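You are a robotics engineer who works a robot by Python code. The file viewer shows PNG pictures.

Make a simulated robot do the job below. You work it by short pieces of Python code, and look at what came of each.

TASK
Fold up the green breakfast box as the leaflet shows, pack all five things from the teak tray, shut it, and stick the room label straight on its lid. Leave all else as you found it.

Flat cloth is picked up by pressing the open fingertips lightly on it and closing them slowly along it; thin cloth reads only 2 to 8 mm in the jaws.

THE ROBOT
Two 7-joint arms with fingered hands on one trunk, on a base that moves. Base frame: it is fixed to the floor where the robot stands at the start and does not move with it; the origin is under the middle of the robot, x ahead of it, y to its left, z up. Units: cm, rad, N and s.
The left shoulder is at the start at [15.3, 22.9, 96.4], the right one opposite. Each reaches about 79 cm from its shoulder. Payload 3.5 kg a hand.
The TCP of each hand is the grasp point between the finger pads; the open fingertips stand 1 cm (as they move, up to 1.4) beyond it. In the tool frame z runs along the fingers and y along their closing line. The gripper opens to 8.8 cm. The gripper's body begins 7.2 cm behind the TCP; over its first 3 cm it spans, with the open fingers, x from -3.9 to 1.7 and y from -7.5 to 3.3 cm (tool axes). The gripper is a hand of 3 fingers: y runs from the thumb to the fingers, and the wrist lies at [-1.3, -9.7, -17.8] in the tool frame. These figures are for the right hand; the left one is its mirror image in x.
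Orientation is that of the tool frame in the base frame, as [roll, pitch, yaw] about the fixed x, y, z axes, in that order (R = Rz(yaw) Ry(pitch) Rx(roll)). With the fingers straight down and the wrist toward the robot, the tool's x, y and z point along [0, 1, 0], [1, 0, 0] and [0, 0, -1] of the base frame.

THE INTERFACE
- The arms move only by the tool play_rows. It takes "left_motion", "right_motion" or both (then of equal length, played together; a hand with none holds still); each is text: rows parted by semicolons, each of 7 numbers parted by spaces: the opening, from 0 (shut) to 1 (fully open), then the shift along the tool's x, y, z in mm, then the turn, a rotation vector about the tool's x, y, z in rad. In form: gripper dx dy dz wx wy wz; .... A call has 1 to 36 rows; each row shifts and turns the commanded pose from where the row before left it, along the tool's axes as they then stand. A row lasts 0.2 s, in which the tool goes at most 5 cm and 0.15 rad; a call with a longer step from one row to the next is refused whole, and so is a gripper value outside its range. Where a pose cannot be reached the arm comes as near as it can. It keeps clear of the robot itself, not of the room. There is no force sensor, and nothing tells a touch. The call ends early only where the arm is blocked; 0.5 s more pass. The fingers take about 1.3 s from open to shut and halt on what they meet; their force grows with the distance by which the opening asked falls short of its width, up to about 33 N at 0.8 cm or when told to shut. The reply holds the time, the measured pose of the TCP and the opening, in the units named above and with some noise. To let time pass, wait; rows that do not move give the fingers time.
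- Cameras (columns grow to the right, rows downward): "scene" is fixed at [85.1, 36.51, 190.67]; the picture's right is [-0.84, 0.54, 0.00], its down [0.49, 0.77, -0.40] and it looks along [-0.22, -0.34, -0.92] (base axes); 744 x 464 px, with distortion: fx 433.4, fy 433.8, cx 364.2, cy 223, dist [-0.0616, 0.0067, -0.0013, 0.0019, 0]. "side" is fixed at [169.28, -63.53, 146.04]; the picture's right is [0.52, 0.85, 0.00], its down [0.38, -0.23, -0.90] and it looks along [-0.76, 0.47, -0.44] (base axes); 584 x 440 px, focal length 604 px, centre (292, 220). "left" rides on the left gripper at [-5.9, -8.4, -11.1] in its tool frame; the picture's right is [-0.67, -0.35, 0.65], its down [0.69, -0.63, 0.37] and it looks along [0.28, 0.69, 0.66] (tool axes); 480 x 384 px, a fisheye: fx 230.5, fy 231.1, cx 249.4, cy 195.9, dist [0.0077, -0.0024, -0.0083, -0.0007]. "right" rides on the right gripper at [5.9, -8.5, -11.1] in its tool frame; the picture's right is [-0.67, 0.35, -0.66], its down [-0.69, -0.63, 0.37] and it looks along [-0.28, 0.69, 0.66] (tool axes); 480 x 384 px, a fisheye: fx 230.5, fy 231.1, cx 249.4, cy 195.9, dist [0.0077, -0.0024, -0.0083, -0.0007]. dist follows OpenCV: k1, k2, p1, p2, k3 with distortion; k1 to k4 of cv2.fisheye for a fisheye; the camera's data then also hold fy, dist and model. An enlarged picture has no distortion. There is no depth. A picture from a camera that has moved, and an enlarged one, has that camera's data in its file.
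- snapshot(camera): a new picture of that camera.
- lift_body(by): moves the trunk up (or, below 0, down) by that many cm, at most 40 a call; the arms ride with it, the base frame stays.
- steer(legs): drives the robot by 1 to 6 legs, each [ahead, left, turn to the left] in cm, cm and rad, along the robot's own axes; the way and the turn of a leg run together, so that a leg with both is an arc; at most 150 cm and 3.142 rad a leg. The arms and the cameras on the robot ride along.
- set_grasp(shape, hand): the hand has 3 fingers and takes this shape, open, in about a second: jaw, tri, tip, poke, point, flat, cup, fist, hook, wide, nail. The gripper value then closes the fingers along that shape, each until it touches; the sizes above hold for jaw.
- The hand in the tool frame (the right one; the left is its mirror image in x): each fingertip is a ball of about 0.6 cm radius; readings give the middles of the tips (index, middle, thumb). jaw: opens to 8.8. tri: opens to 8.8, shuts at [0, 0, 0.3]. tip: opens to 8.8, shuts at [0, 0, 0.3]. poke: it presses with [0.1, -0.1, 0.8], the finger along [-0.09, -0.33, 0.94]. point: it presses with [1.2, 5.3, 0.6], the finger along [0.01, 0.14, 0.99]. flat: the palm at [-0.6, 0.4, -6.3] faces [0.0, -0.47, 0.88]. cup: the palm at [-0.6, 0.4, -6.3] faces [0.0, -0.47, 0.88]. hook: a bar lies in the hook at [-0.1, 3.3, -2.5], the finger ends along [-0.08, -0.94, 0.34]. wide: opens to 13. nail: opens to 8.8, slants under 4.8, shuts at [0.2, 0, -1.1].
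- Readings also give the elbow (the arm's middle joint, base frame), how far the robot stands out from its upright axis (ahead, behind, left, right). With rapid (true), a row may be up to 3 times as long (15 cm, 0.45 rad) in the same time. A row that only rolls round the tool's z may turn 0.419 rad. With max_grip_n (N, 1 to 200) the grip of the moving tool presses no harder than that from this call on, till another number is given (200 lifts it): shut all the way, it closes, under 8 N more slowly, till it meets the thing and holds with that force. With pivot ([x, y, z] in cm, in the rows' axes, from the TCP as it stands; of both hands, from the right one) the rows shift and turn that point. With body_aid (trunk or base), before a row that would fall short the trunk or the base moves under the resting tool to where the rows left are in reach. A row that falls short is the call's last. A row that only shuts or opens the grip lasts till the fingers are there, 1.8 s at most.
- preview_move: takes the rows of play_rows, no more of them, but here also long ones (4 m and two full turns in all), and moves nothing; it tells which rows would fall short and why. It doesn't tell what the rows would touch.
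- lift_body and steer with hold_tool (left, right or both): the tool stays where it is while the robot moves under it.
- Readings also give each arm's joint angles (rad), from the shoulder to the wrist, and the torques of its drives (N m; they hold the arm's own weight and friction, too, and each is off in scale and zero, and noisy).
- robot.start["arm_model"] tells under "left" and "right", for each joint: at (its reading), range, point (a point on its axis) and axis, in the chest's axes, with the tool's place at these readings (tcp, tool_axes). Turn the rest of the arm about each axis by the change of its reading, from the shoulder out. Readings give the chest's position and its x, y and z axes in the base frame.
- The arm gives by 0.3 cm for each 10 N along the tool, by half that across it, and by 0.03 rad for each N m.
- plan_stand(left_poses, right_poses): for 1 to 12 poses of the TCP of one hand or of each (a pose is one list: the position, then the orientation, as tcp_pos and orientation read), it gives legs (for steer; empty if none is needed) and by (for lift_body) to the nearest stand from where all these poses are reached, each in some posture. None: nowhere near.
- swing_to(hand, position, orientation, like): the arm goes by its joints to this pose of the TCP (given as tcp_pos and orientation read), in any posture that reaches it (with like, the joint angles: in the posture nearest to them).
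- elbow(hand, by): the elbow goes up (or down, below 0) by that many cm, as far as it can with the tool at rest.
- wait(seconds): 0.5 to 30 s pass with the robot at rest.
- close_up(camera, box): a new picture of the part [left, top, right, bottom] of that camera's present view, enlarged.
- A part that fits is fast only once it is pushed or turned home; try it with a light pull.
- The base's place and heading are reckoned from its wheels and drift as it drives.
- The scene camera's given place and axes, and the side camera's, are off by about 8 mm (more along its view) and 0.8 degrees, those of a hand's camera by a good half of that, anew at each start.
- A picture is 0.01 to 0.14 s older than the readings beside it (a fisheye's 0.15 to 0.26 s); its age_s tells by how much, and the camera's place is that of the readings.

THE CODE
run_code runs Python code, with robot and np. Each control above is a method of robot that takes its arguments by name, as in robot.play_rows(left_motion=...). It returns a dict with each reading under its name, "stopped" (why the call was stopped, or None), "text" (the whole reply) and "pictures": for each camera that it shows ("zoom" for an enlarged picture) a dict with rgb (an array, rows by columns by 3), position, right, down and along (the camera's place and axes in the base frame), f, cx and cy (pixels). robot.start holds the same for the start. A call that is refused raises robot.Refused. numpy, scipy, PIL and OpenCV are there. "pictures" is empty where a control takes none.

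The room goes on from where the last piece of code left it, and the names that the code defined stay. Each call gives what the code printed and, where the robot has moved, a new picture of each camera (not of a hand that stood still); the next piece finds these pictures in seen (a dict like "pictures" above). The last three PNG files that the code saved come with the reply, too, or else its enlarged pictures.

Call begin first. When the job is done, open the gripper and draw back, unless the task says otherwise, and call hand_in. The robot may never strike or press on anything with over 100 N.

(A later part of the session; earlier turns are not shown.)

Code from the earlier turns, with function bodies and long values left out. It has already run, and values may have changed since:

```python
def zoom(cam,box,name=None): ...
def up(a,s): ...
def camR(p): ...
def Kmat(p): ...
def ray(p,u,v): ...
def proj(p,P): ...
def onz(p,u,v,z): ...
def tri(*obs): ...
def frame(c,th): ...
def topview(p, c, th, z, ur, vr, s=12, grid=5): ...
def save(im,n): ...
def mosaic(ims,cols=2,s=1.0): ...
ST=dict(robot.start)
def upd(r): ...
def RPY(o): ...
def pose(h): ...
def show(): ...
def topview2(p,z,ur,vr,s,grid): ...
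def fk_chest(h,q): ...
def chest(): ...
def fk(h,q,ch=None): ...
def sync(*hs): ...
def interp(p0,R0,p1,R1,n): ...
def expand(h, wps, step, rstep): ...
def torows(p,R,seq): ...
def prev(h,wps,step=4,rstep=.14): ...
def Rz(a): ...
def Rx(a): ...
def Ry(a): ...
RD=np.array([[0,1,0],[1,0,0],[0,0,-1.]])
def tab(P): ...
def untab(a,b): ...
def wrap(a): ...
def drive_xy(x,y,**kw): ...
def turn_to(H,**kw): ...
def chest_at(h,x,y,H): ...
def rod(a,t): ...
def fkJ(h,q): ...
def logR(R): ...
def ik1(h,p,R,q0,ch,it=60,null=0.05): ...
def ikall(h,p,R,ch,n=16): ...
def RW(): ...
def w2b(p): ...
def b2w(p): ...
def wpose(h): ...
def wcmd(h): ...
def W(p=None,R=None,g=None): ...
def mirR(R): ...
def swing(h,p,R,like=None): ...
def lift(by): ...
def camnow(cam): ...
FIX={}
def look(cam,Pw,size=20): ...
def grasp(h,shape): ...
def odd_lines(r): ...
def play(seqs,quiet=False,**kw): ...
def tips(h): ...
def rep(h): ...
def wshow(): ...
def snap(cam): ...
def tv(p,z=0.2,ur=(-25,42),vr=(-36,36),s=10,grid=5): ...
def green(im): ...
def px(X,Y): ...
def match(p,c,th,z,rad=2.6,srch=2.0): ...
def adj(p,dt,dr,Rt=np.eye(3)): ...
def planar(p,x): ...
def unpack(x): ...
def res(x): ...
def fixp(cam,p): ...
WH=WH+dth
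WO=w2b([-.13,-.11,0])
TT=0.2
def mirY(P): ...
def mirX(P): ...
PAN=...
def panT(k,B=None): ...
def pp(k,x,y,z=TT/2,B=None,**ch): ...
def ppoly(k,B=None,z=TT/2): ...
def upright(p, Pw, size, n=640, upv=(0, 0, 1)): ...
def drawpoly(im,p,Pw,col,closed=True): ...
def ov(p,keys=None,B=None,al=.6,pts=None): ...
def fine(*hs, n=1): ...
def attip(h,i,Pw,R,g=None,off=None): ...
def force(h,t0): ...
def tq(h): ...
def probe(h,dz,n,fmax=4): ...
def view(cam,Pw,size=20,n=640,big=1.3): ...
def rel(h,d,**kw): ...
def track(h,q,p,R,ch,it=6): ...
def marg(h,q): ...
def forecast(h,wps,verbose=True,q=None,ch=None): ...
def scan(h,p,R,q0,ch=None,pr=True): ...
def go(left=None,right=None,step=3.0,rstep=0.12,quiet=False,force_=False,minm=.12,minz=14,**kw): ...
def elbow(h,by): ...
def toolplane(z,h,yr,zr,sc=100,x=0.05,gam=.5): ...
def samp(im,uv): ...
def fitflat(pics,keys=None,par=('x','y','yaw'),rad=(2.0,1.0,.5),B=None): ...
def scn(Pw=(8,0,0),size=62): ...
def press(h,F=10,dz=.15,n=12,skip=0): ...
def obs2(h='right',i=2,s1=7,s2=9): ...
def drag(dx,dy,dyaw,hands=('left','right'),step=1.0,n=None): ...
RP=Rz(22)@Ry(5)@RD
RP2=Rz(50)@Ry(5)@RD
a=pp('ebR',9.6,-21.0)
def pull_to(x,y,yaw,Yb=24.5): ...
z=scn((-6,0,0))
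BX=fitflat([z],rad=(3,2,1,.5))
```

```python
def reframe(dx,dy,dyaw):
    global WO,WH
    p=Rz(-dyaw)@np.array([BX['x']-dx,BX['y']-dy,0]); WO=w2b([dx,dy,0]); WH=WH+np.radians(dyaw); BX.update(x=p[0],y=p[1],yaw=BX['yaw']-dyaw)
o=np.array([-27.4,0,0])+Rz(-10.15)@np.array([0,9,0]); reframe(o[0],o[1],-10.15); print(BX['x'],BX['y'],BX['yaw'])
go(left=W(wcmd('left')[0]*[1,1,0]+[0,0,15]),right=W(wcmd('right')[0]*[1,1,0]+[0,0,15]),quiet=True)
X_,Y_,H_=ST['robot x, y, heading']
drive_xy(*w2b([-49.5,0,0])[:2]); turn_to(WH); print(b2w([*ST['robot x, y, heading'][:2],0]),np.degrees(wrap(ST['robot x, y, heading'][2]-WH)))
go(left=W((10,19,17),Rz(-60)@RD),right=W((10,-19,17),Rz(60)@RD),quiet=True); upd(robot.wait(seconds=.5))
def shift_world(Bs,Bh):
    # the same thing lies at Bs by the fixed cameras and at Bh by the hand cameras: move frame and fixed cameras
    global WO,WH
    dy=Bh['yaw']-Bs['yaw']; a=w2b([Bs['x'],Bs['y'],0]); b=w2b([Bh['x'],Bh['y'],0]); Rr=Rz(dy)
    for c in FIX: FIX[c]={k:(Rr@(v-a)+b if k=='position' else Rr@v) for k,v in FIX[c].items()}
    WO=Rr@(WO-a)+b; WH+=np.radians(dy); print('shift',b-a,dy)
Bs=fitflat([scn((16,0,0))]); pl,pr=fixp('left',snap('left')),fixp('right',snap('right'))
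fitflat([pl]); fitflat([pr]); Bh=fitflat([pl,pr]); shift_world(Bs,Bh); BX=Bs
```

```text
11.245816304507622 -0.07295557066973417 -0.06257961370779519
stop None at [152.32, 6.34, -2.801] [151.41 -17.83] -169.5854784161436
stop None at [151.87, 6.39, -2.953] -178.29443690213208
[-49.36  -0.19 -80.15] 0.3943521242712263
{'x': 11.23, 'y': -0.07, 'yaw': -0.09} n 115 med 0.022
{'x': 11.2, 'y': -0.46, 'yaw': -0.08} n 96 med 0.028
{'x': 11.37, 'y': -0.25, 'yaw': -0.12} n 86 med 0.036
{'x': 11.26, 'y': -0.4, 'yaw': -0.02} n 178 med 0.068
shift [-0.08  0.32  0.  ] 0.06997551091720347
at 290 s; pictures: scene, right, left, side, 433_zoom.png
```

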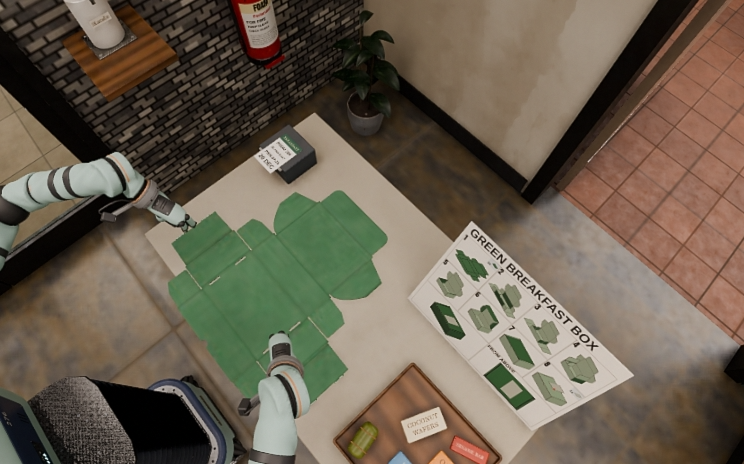

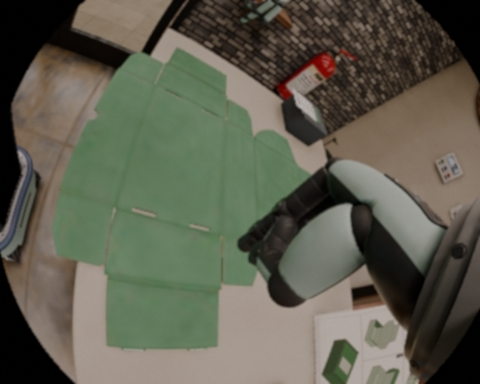

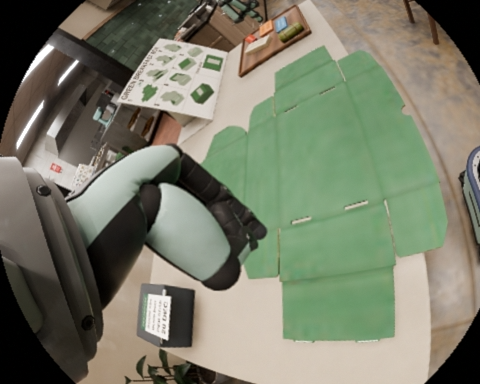

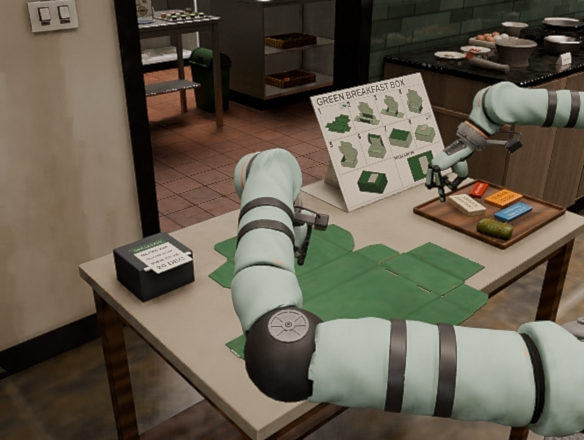

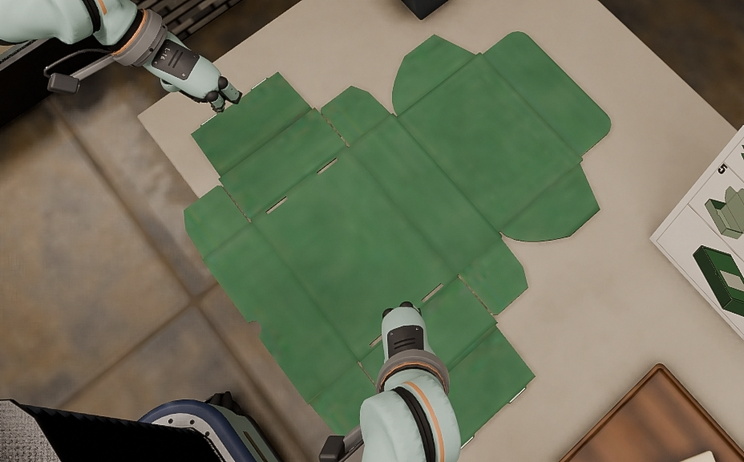

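```python
pull_to(4.7,0,0)
BX=fitflat([scn((12,0,0))],rad=(2,1,.5))
grasp('right','jaw'); grasp('left','nail'); sync(); go(left=W(g=.5),right=W(g=.75),quiet=True); print(ST['left_fingertips'],ST['right_fingertips'])
RB=Rz(85)@Ry(-1)@RD
wr=[W(pp('b',13.6,-2.0)+[0,0,6],RB),W(pp('b',13.6,-2.0)+[0,0,1.6],RB)]; forecast('right',wr)
RIl=mirR(Rz(180)@Ry(28)@RD); E=pp('f',-15.64,3.5)
wl=[attip('left',0,(-4,10,8),mirR(Rz(100)@Ry(28)@RD)),attip('left',0,E+[-2.5,0,4],RIl),attip('left',0,E+[-2.5,0,-1],RIl),attip('left',0,E+[1.2,0,-1],RIl)]
def arc_b(a):  # fingertip under the front wall while the tray half turns about the back crease
    h=pp('base',7.91,3.5); d=E+[1.2,0,-.75]-h; return h+Ry(a)@d
forecast('left',wl+[attip('left',0,arc_b(a),RIl) for a in range(0,55,5)]); print(arc_b(50))
save(ov(scn((12,0,0))),'a.png')
```

```text
{'x': 4.73, 'y': 0.02, 'yaw': 0.41} n 101 med 0.018
right jaw [[0.44, 4.78, 0.28], [-0.92, 4.35, 0.4], [-0.01, -4.74, 0.24]] 8.04
left nail [[0.02, 4.43, 0.28], [0.81, -0.26, -3.94], [-0.07, -4.68, 0.17]] 7.83
[[-0.02, 2.86, -1.16], [0.81, -0.26, -3.94], [0.0, -2.91, -1.09]] [[0.58, 3.89, 0.31], [-0.9, 3.94, 0.32], [-0.02, -4.0, 0.31]]
right {'margin': 0.22, 'joint': 4.0, 'row': 9.0, 'n': 12.0, 'elbowZ': 23.5, 'err': 1.21, 'sv': 0.6} end q [ 1.62  0.34 -1.24  0.44  2.49 -1.36 -0.86] elbow [ -9.49 -20.97  23.45]
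left {'margin': 0.24, 'joint': 5.0, 'row': 38.0, 'n': 39.0, 'elbowZ': 17.7, 'err': 0.17, 'sv': 10.2} end q [ 1.79  0.62 -1.1   1.52  2.62 -2.28 -0.99] elbow [-9.54 28.2  31.57]
[-2.32  3.41 16.74]
at 302 s; pictures: scene, right, left, side, a.png
```

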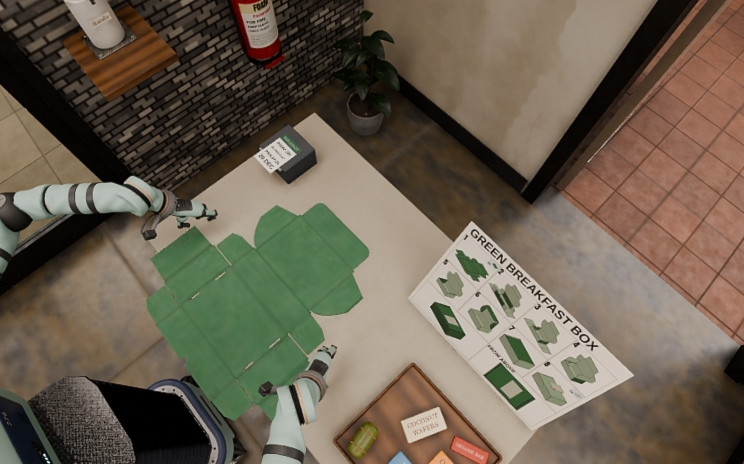

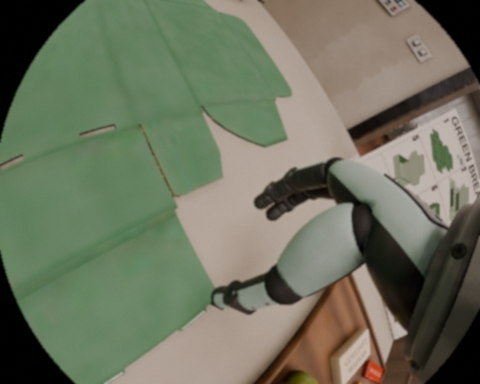

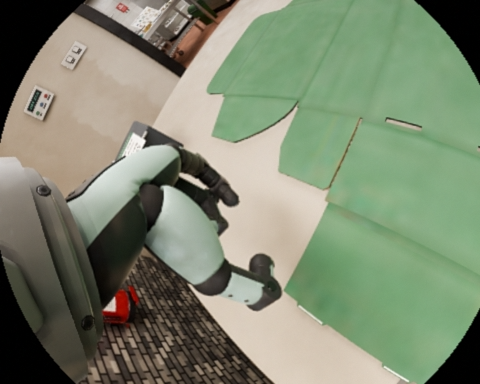

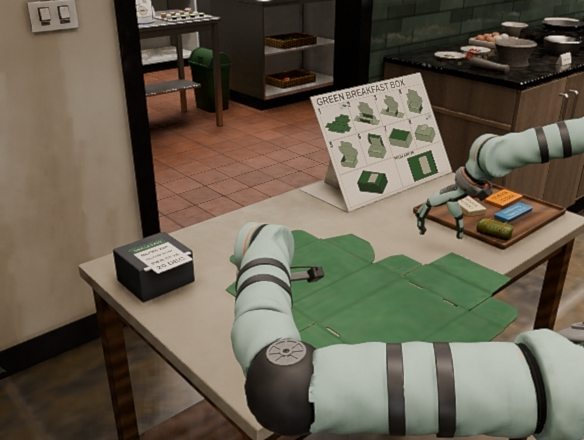

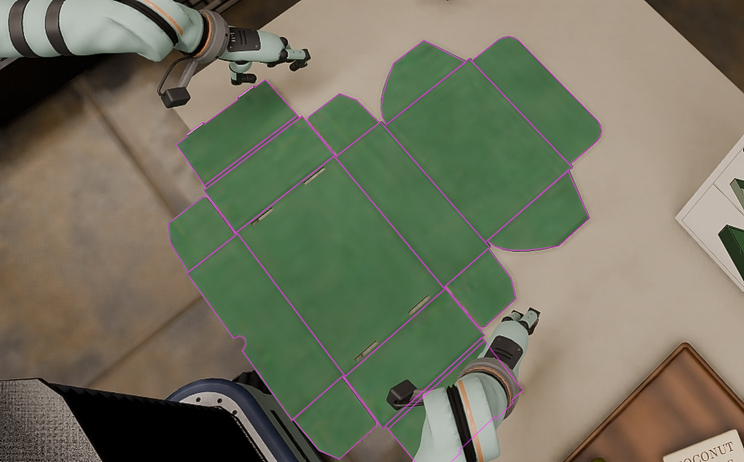

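```python
wr=[W(pp('b',10.0,-5.5)+[0,0,6],RB),W(pp('b',10.0,-5.5)+[0,0,1.5],RB)]; forecast('right',wr)
go(right=wr,left=wl[:2],quiet=True); fine('left','right'); press('right',10,.15)
go(left=[wl[2]],quiet=True,step=2); fine('left'); go(left=wl[3],step=1); wshow()
T=tips('left')[0]; save(mosaic([view('left',T,12)['rgb'],view('side',T,25)['rgb']]),'a.png')
```

```text
right {'margin': 0.42, 'joint': 5.0, 'row': 9.0, 'n': 12.0, 'elbowZ': 23.4, 'err': 0.0, 'sv': 6.0} end q [ 1.54  0.59 -1.26  0.87  2.41 -1.25 -0.74] elbow [ -9.97 -28.77  23.41]
right press [ 0.27  1.63 12.9 ] cmd z 0.55 tips z [0.73 0.74 0.71]
left at [-6.94  3.28 -0.57] err [-0.28 -0.11  0.01] rot [0.001, 0.0, -0.001] w 4.58 tips [[-10.04, 3.26, -1.05], [-8.56, 2.46, 3.03], [-4.88, 3.27, 1.75]] q [ 1.36  0.56 -1.15  1.84  2.1  -2.05 -0.94]
left at [-6.94  3.28 -0.57] err [-0.28 -0.11  0.01] rot [0.001, 0.0, -0.001] w 4.58 tips [[-10.04, 3.26, -1.05], [-8.56, 2.46, 3.03], [-4.88, 3.27, 1.75]] q [ 1.36  0.56 -1.15  1.84  2.1  -2.05 -0.94]
   elbow [-11.74  30.32  18.35]
right at [14.78 -5.3   1.01] err [0.01 0.11 0.46] rot [-0.005, -0.007, -0.005] w 6.45 tips [[14.57, -1.37, 0.74], [16.01, -1.55, 0.75], [14.42, -9.26, 0.78]] q [ 1.53  0.59 -1.24  0.88  2.37 -1.23 -0.74]
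   elbow [-10.15 -29.01  22.87]
at 316 s; pictures: scene, right, left, side, a.png
```

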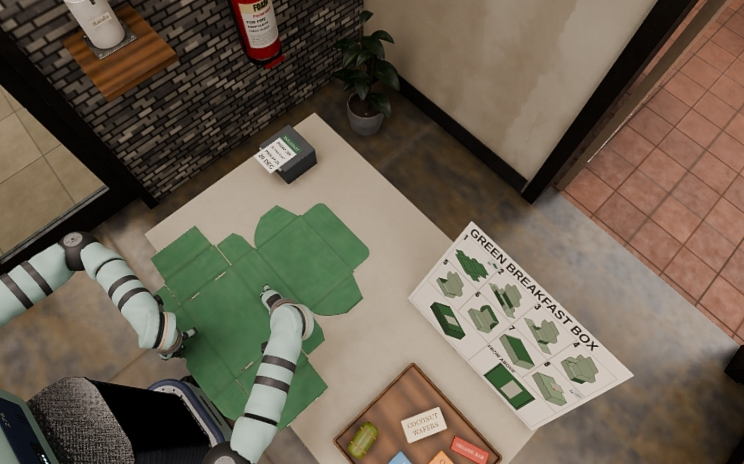

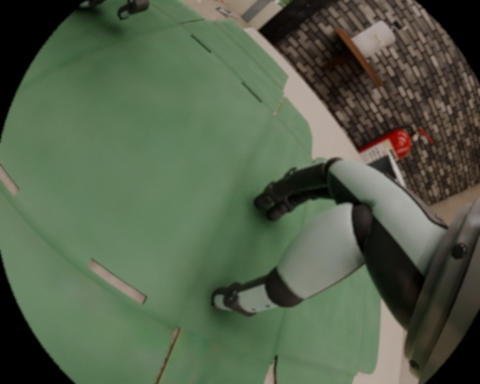

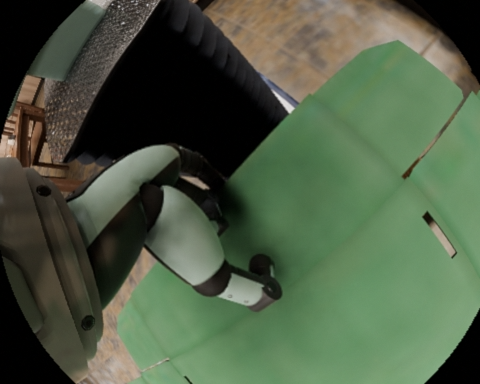

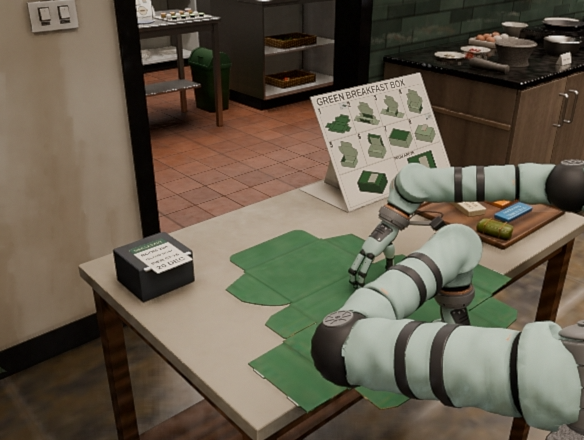

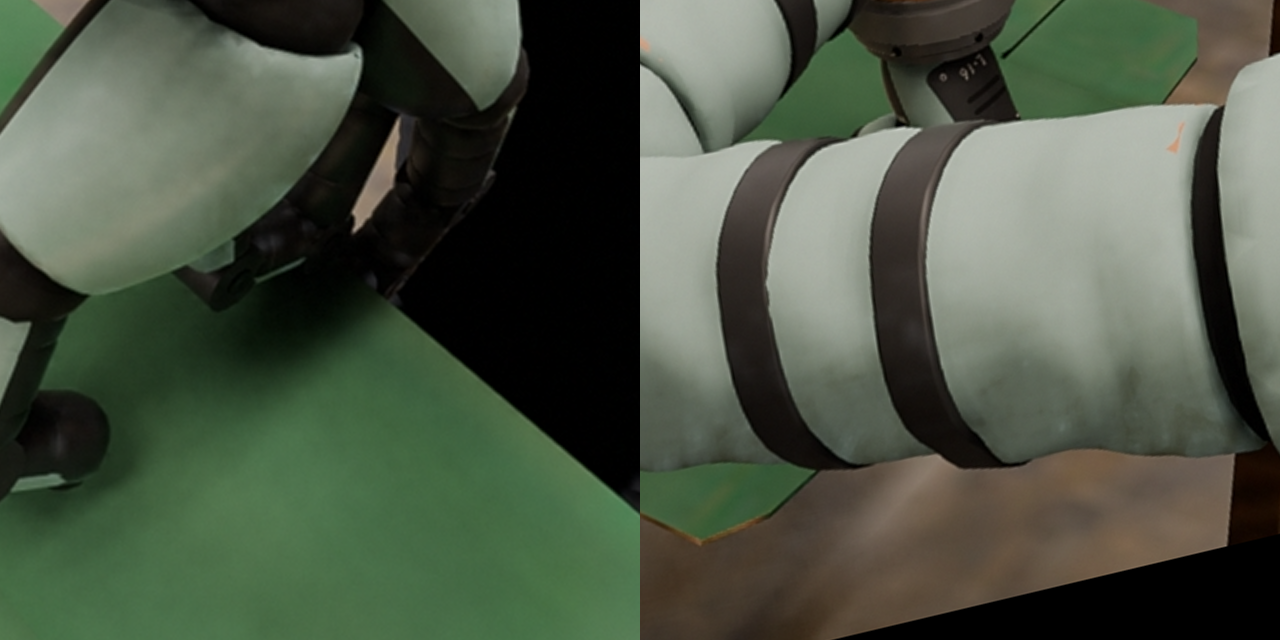

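```python
def panT(k,B=None):
    B=B or BX; par,hp,ax,_=PAN[k]
    if par is None:
        Rp=Ry(B.get('pit',0)); h=np.array([7.91,0,TT/2]); R=Rz(B['yaw']); return R@Rp,np.array([B['x'],B['y'],B.get('z',0)])+R@(h-Rp@h)
    R0,t0=panT(par,B); R=rod(np.array(ax,float),np.radians(B[k])); h=np.array([hp[0],hp[1],TT/2])
    return R0@R,R0@(h-R@h)+t0
BX['pit']=0.
def arc_b(a): return pp('f',-15.64+1.5,3.5,-.62,pit=a)
t0=tq('left')
go(left=[attip('left',0,arc_b(0)-[0,0,.4],RIl)]+[attip('left',0,arc_b(a),RIl) for a in range(0,23,2)],step=1.0); print(force('left',t0))
B=dict(BX,pit=22,b=22); 
save(mosaic([ov(scn((12,0,0)),B=B),ov(look('side',(8,0,3),45),B=B)]),'a.png')
```

```text
left at [-5.12  3.44  8.11] err [-0.12 -0.01 -0.07] rot [0.0, -0.001, 0.001] w 4.58 tips [[-8.22, 3.41, 7.62], [-6.66, 2.7, 11.83], [-3.06, 3.44, 10.44]] q [ 1.57  0.63 -1.11  1.83  2.36 -2.11 -0.89]
[ 3.96 -2.32 -3.03]
at 319 s; pictures: scene, left, side, a.png
```

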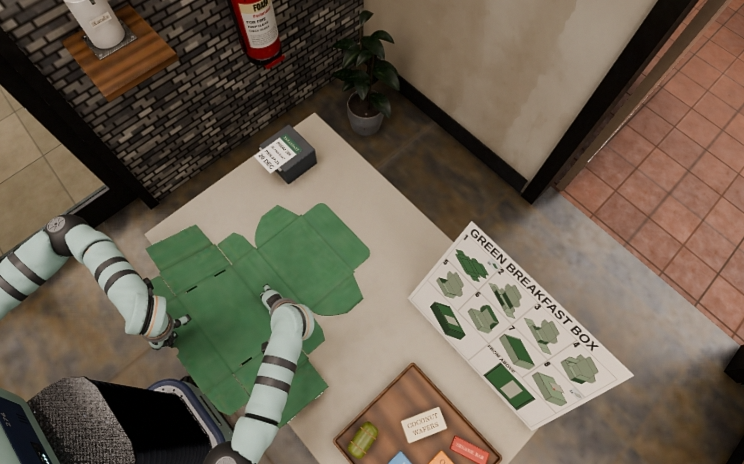

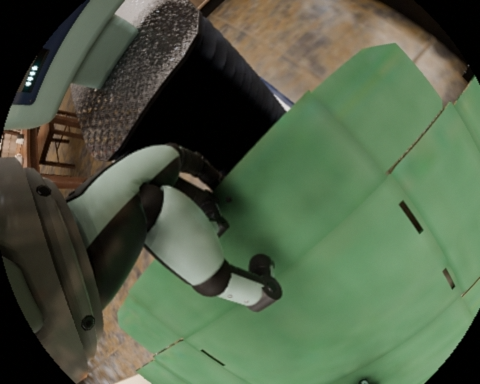

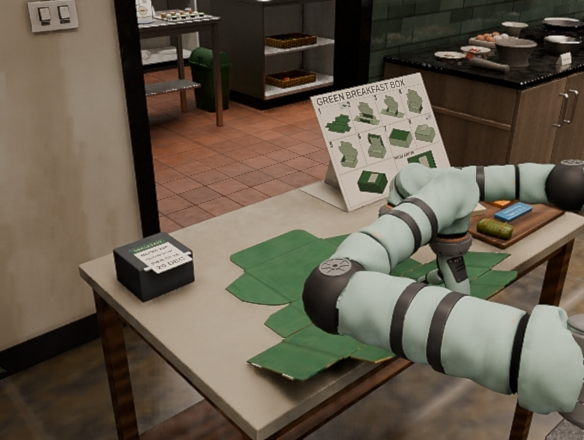

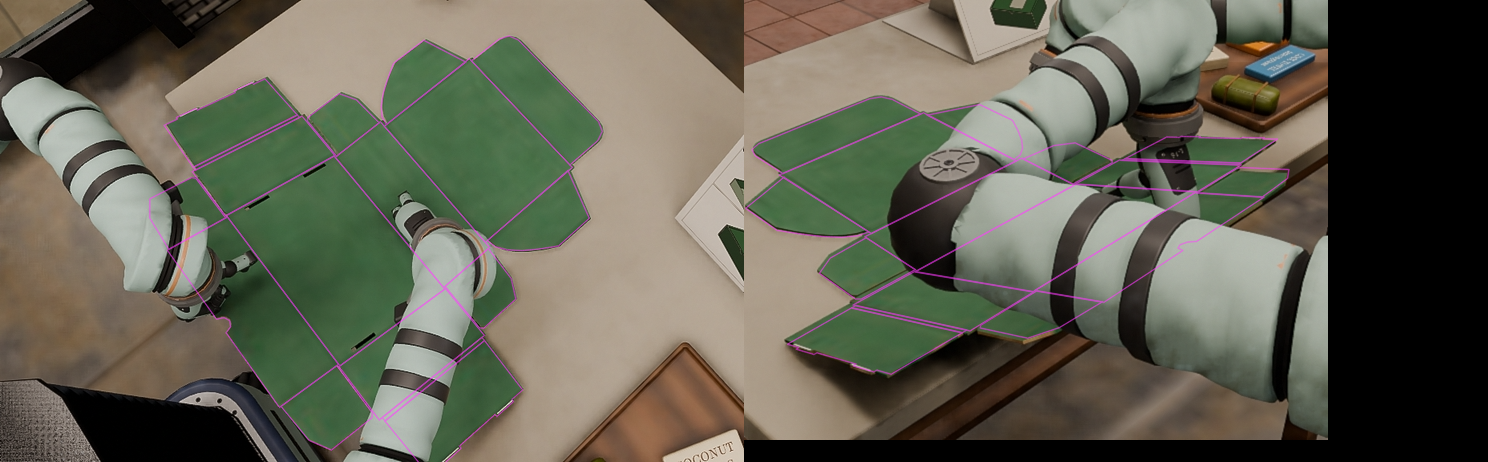

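```python
go(left=[attip('left',0,arc_b(a),RIl) for a in range(24,49,2)],step=1.0); print(force('left',t0))
B=dict(BX,pit=48,b=48); i1=ov(look('side',(8,0,6),45),B=B)
go(left=[attip('left',0,arc_b(a),RIl) for a in range(46,29,-2)],step=1.0); print(force('left',t0))
B=dict(BX,pit=30,b=30); i2=ov(look('side',(8,0,6),45),B=B)
save(mosaic([i1,i2]),'a.png')
```

```text
left at [ 0.21  3.27 16.43] err [-0.22 -0.22 -0.06] rot [-0.006, 0.005, 0.001] w 4.63 tips [[-3.15, 3.25, 15.83], [-1.29, 2.65, 20.23], [2.28, 3.28, 18.74]] q [ 1.78  0.64 -1.11  1.57  2.6  -2.23 -0.99]
[ 1.59 -0.49 -3.69]
left at [-3.75  3.36 11.14] err [-0.27 -0.09  0.03] rot [-0.007, 0.002, 0.0] w 4.64 tips [[-6.75, 3.37, 10.69], [-5.32, 2.69, 14.71], [-1.69, 3.38, 13.46]] q [ 1.64  0.64 -1.1   1.77  2.45 -2.15 -0.92]
[ 2.01 -0.83 -1.8 ]
at 324 s; pictures: scene, left, side, a.png
```

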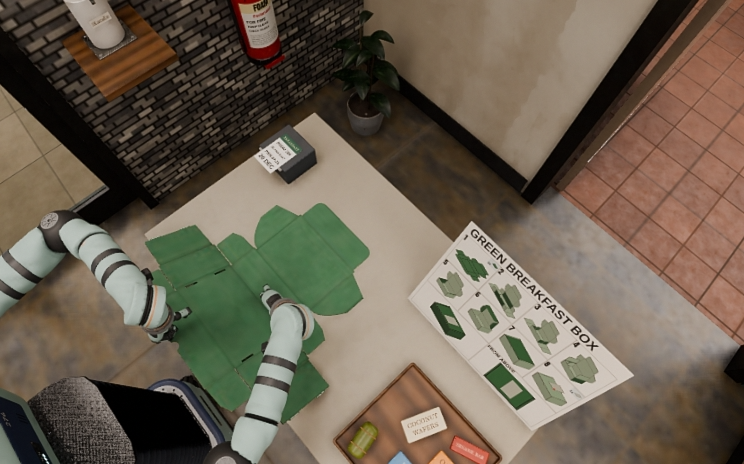

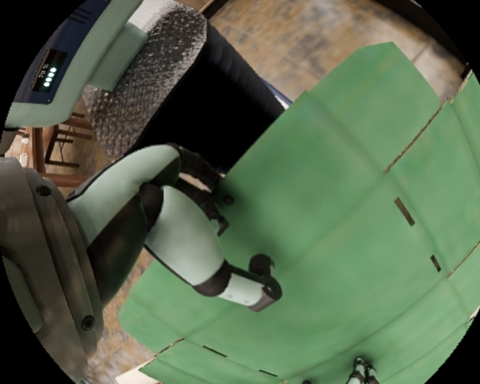

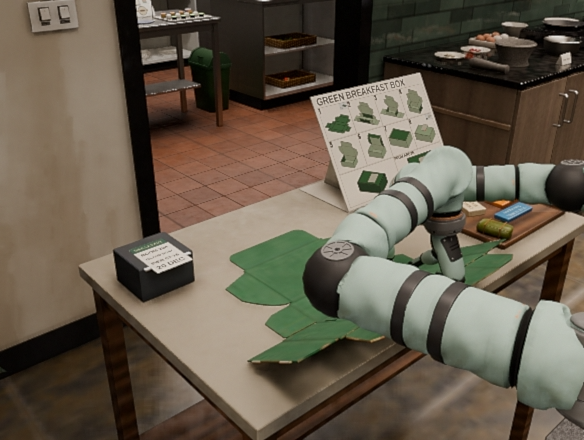

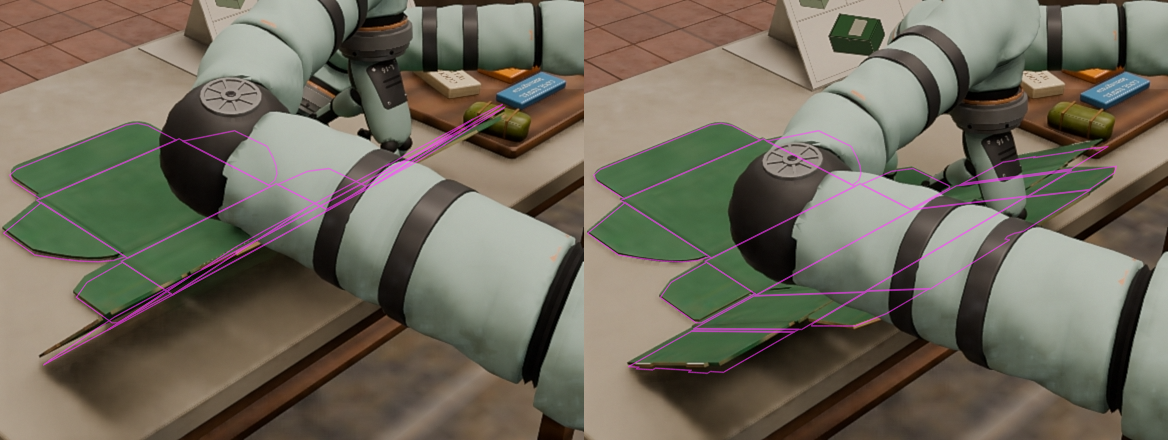

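```python
ims=[]; a0=30
for a1 in(24,18,12):
    go(left=[attip('left',0,arc_b(a),RIl) for a in range(a0-2,a1-1,-2)],step=1.0,quiet=True); a0=a1
    ims.append(ov(look('side',(6,18,3),28),B=dict(BX,pit=a1,b=a1)))
    ims.append(view('left',tips('left')[0],10,440)['rgb'])
save(mosaic(ims[0::2]+ims[1::2],3,.85),'a.png')
```

```text
at 328 s; pictures: scene, left, side, a.png
```

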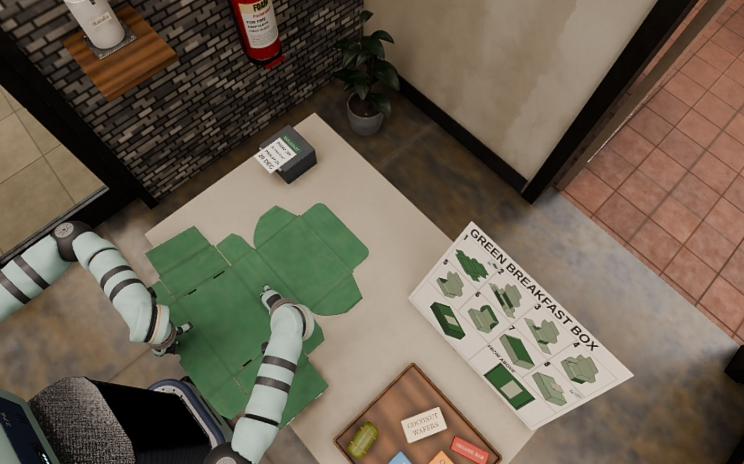

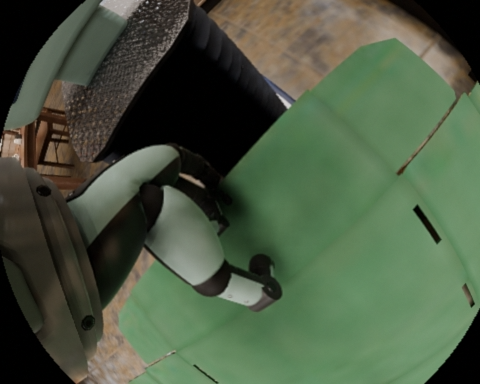

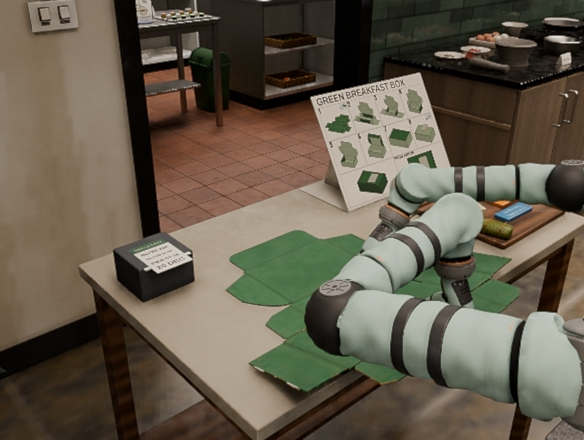

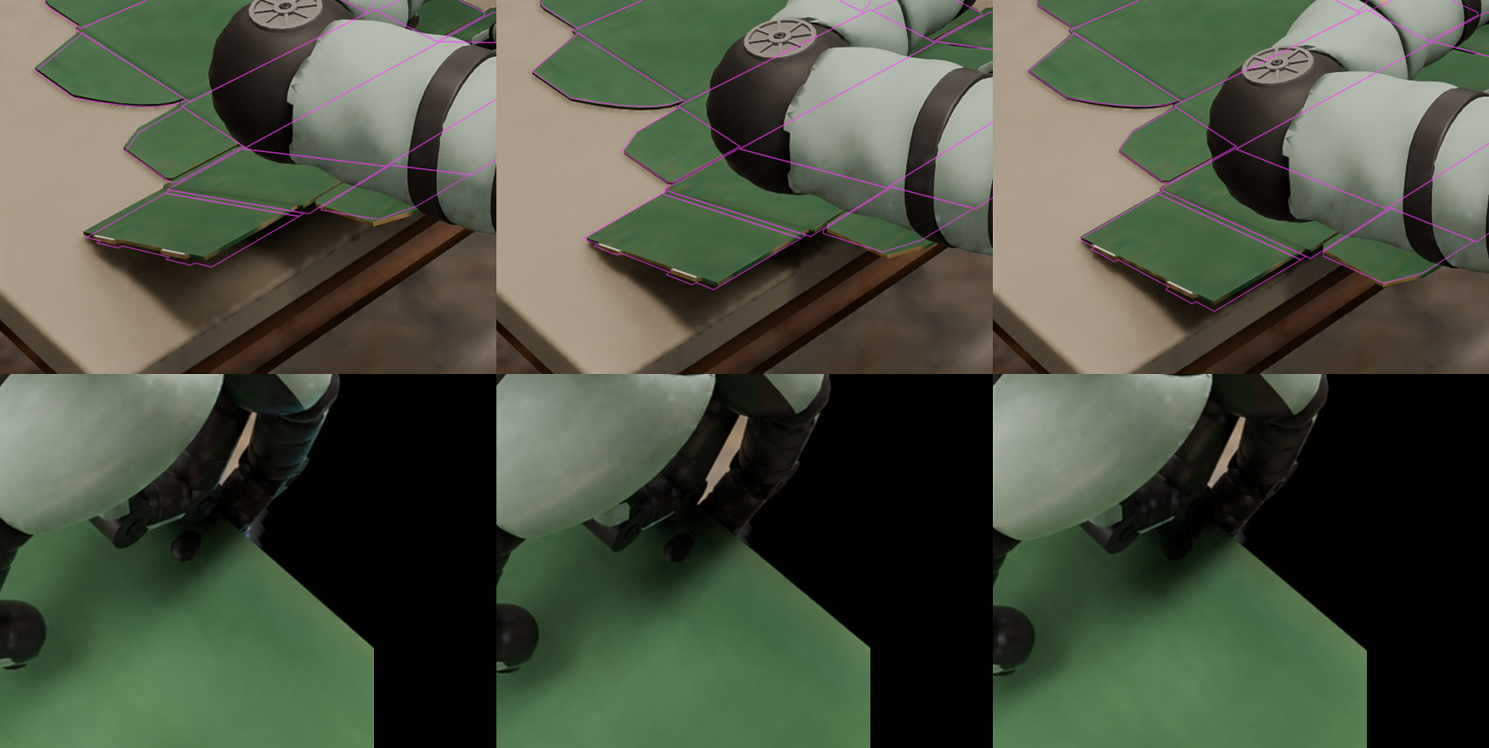

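```python
T=tips('left')[0]; print(np.round(tips('left'),2).tolist(),force('left',t0))
B=dict(BX,pit=12,b=12)
def gam(im,g=.6): return np.clip((im/255.)**g*255,0,255).astype(np.uint8)
save(mosaic([gam(ov(view('left',T,7),['f'],B,pts=[T])),gam(ov(view('right',T+[2,0,0],14),['f','base'],B,pts=[T])),gam(ov(view('scene',T+[2,0,0],20),['f','base'],B,pts=[T])),gam(ov(view('side',pp('efR',-12,-16,B=B),20),None,B))]),'a.png')
```

```text
[[-9.39, 3.26, 4.04], [-8.16, 2.42, 7.78], [-4.43, 3.23, 6.73]] [ 4.48 -2.34 -1.76]
at 328 s; pictures: a.png
```

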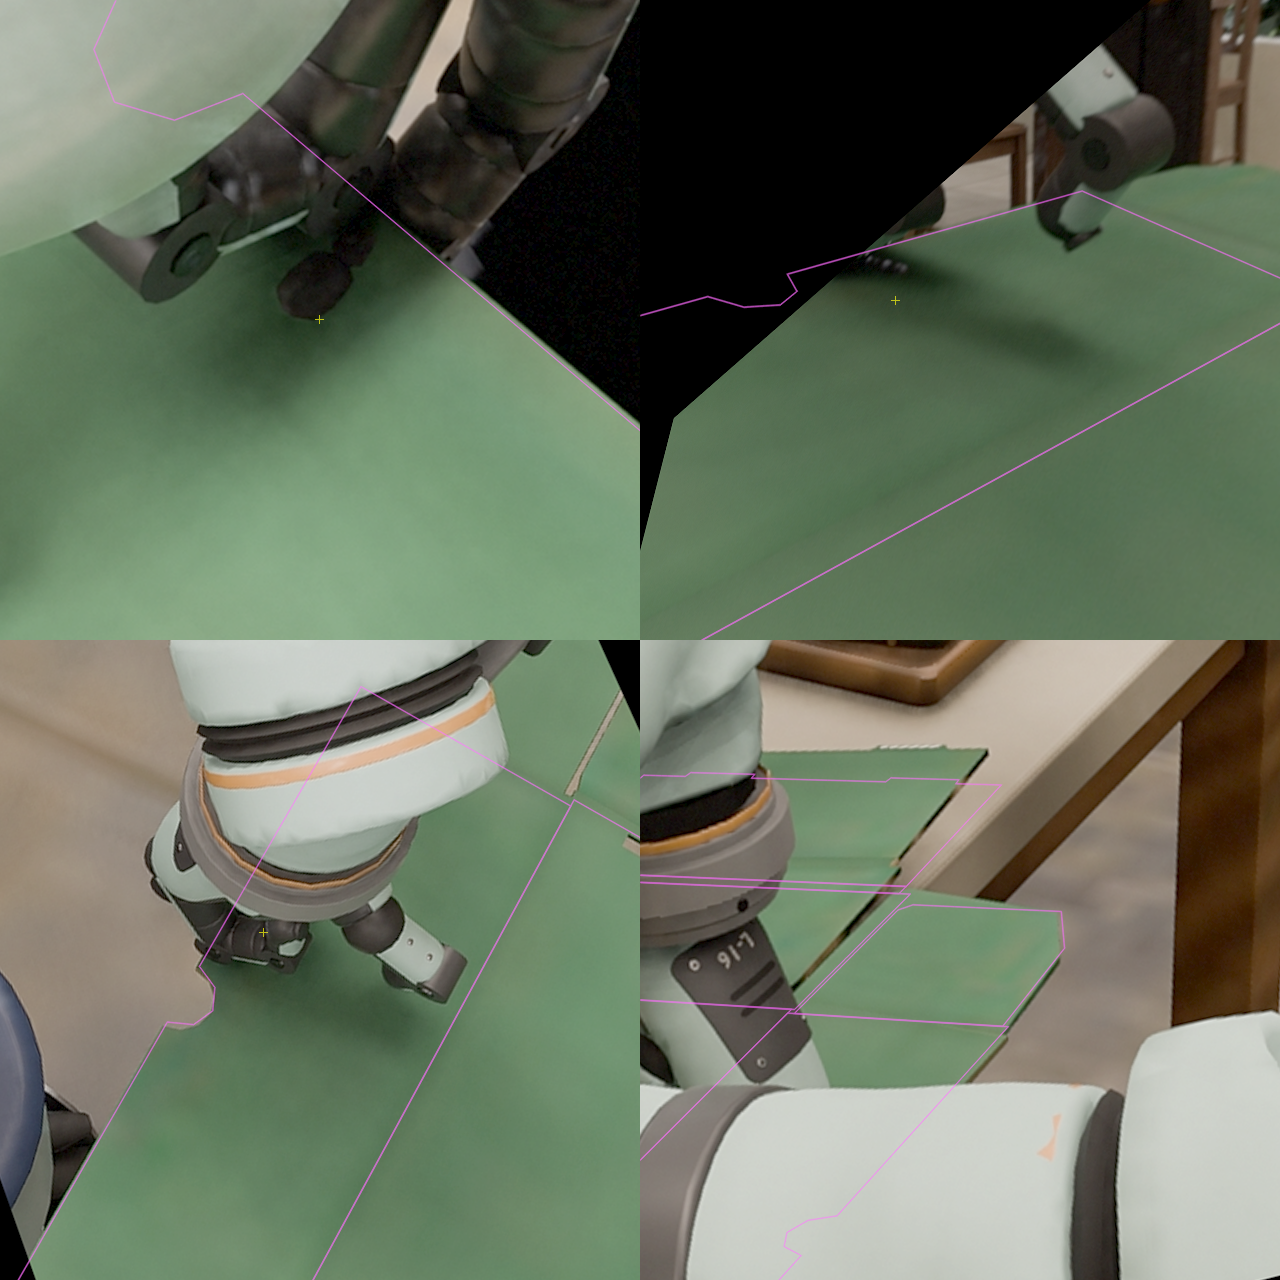

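```python
go(left=[attip('left',0,arc_b(a),RIl) for a in range(14,25,2)],step=1.0,quiet=True)
t0=tq('left')
for s_ in(.7,1.4,2.1,3.0):
    go(left=attip('left',0,pp('f',-15.64+1.5-s_,3.5,-.62,pit=24),RIl),step=.5,quiet=True); print(tips('left')[0],force('left',t0))
T=tips('left')[0]; B=dict(BX,pit=24,b=24)
save(mosaic([gam(ov(view('left',T,10,440),['f'],B,pts=[T])),ov(look('side',(6,5,3),45),B=B)]),'a.png')
```

```text
[-8.35  3.35  8.52] [ 7.45 -2.66 -3.28]
[-8.97  3.22  8.78] [ 8.77 -4.65 -4.26]
[-9.53  3.17  8.87] [ 9.46 -4.82 -4.24]
[-10.33   3.11   9.36] [ 8.58 -4.06 -4.69]
at 333 s; pictures: scene, left, side, a.png
```

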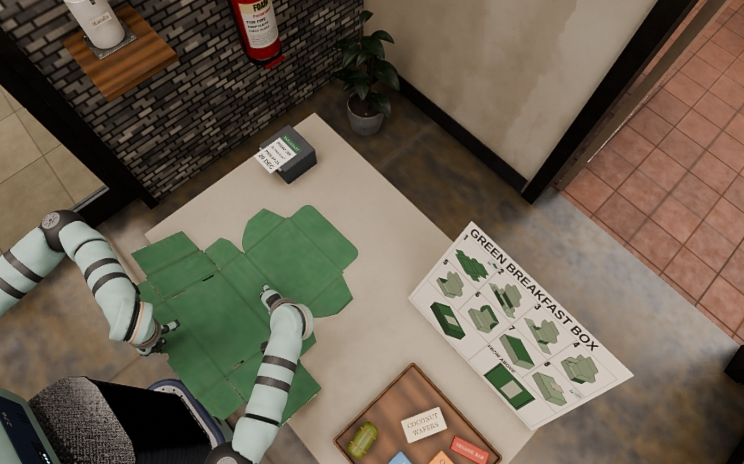

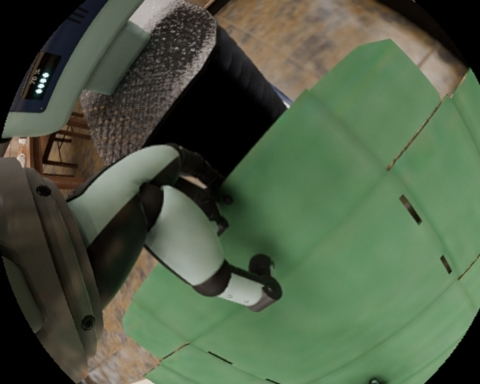

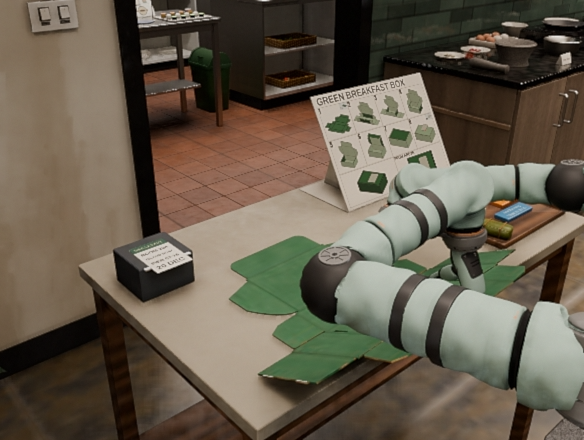

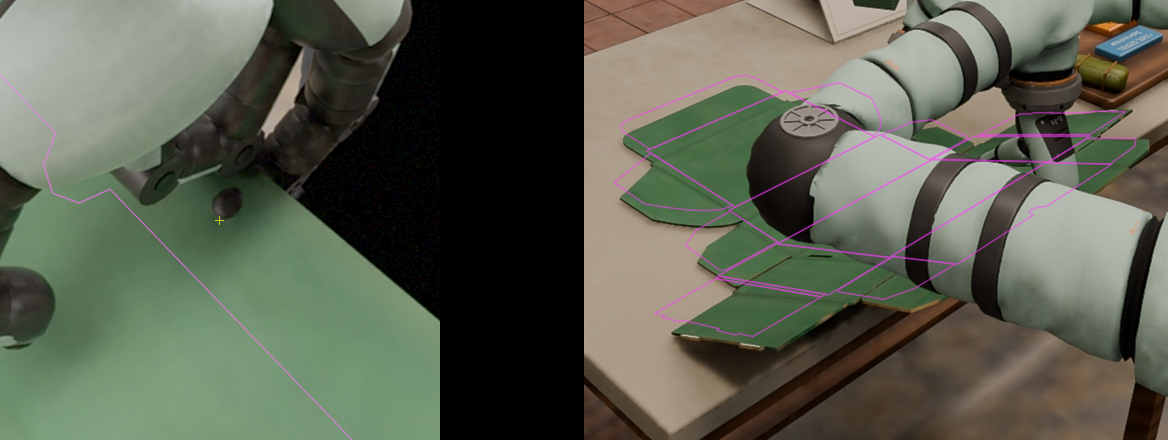

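```python
go(left=attip('left',0,arc_b(24),RIl),step=.7,quiet=True); print(ST['left_fingertips'])
ims=[]
for g in(.62,.75):
    go(left=W(g=g),quiet=True); T=tips('left')[0]; print(g,ST['left_fingertips'],T,force('left',t0))
    ims+= [gam(ov(view('left',T,10,440),['f'],B,pts=[T])),ov(look('side',(6,5,3),45),B=B)]
save(mosaic(ims),'a.png')
```

```text
[[-0.04, 3.04, -1.04], [0.8, -0.05, -3.7], [0.0, -2.91, -1.09]]
0.62 [[0.0, 2.71, -0.71], [0.73, -0.21, -3.72], [-0.07, -3.35, -0.7]] [-7.97  3.46  8.39] [-10.46   6.76   5.77]
0.75 [[0.09, 3.76, 0.06], [0.82, -0.35, -4.0], [0.03, -4.02, -0.07]] [-8.34  3.28  7.2 ] [-2.34  2.11  2.81]
at 337 s; pictures: scene, left, side, a.png
```

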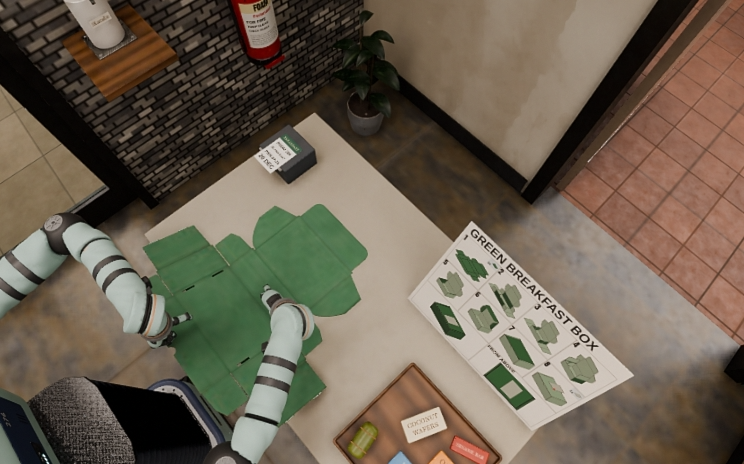

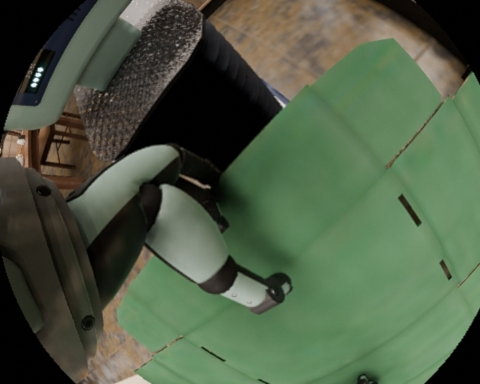

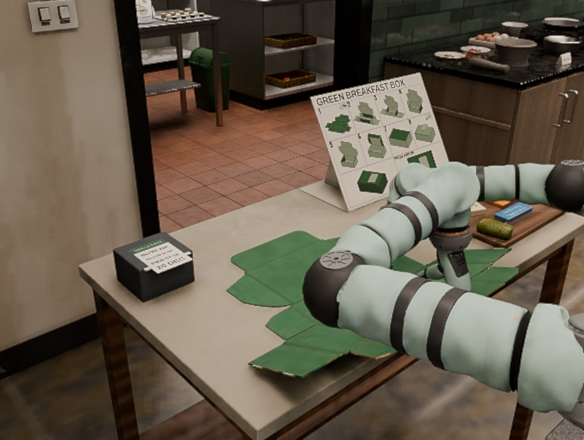

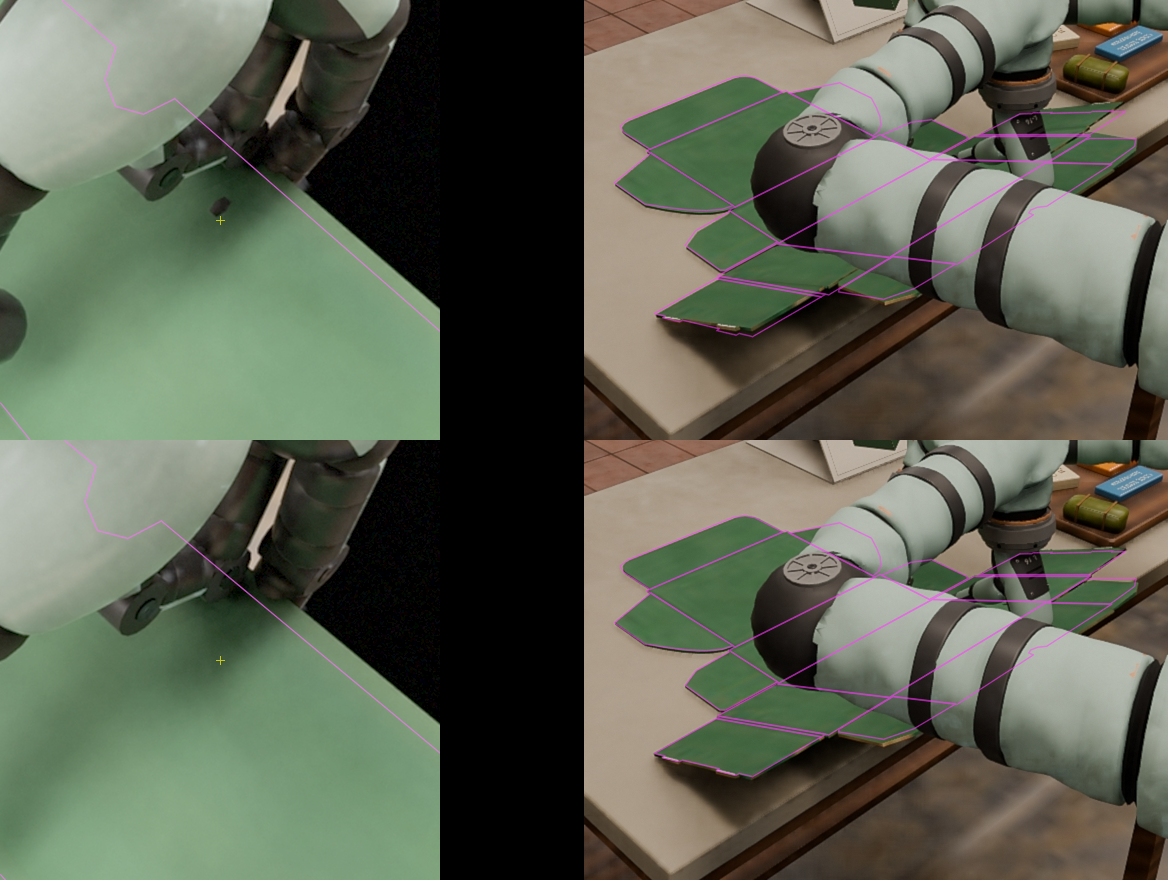

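```python
t0=tq('left')
for k in range(3):
    rel('left',[-1.1,0,.55],step=.6); print(tips('left')[0],force('left',t0))
z1=look('side',(6,5,3),45); z2=scn((12,0,0))
BX=fitflat([z2],keys=['t','dL','dR','ebL','ebR'],rad=(1.5,.7)); 
B=dict(BX,pit=24,b=24); T=tips('left')[0]
save(mosaic([gam(ov(view('left',T,14,440),['f'],B,pts=[T])),ov(z1,B=B)]),'a.png')
```

```text
[-9.55  3.28  7.53] [ 1.97 -1.12 -1.8 ]
[-10.58   3.45   8.22] [ 2.19 -0.7  -0.45]
[-11.64   3.28   8.71] [ 2.24 -0.87 -0.84]
{'x': 4.29, 'y': 0.33, 'yaw': 0.02} n 51 med 0.029
at 340 s; pictures: scene, left, side, a.png
```

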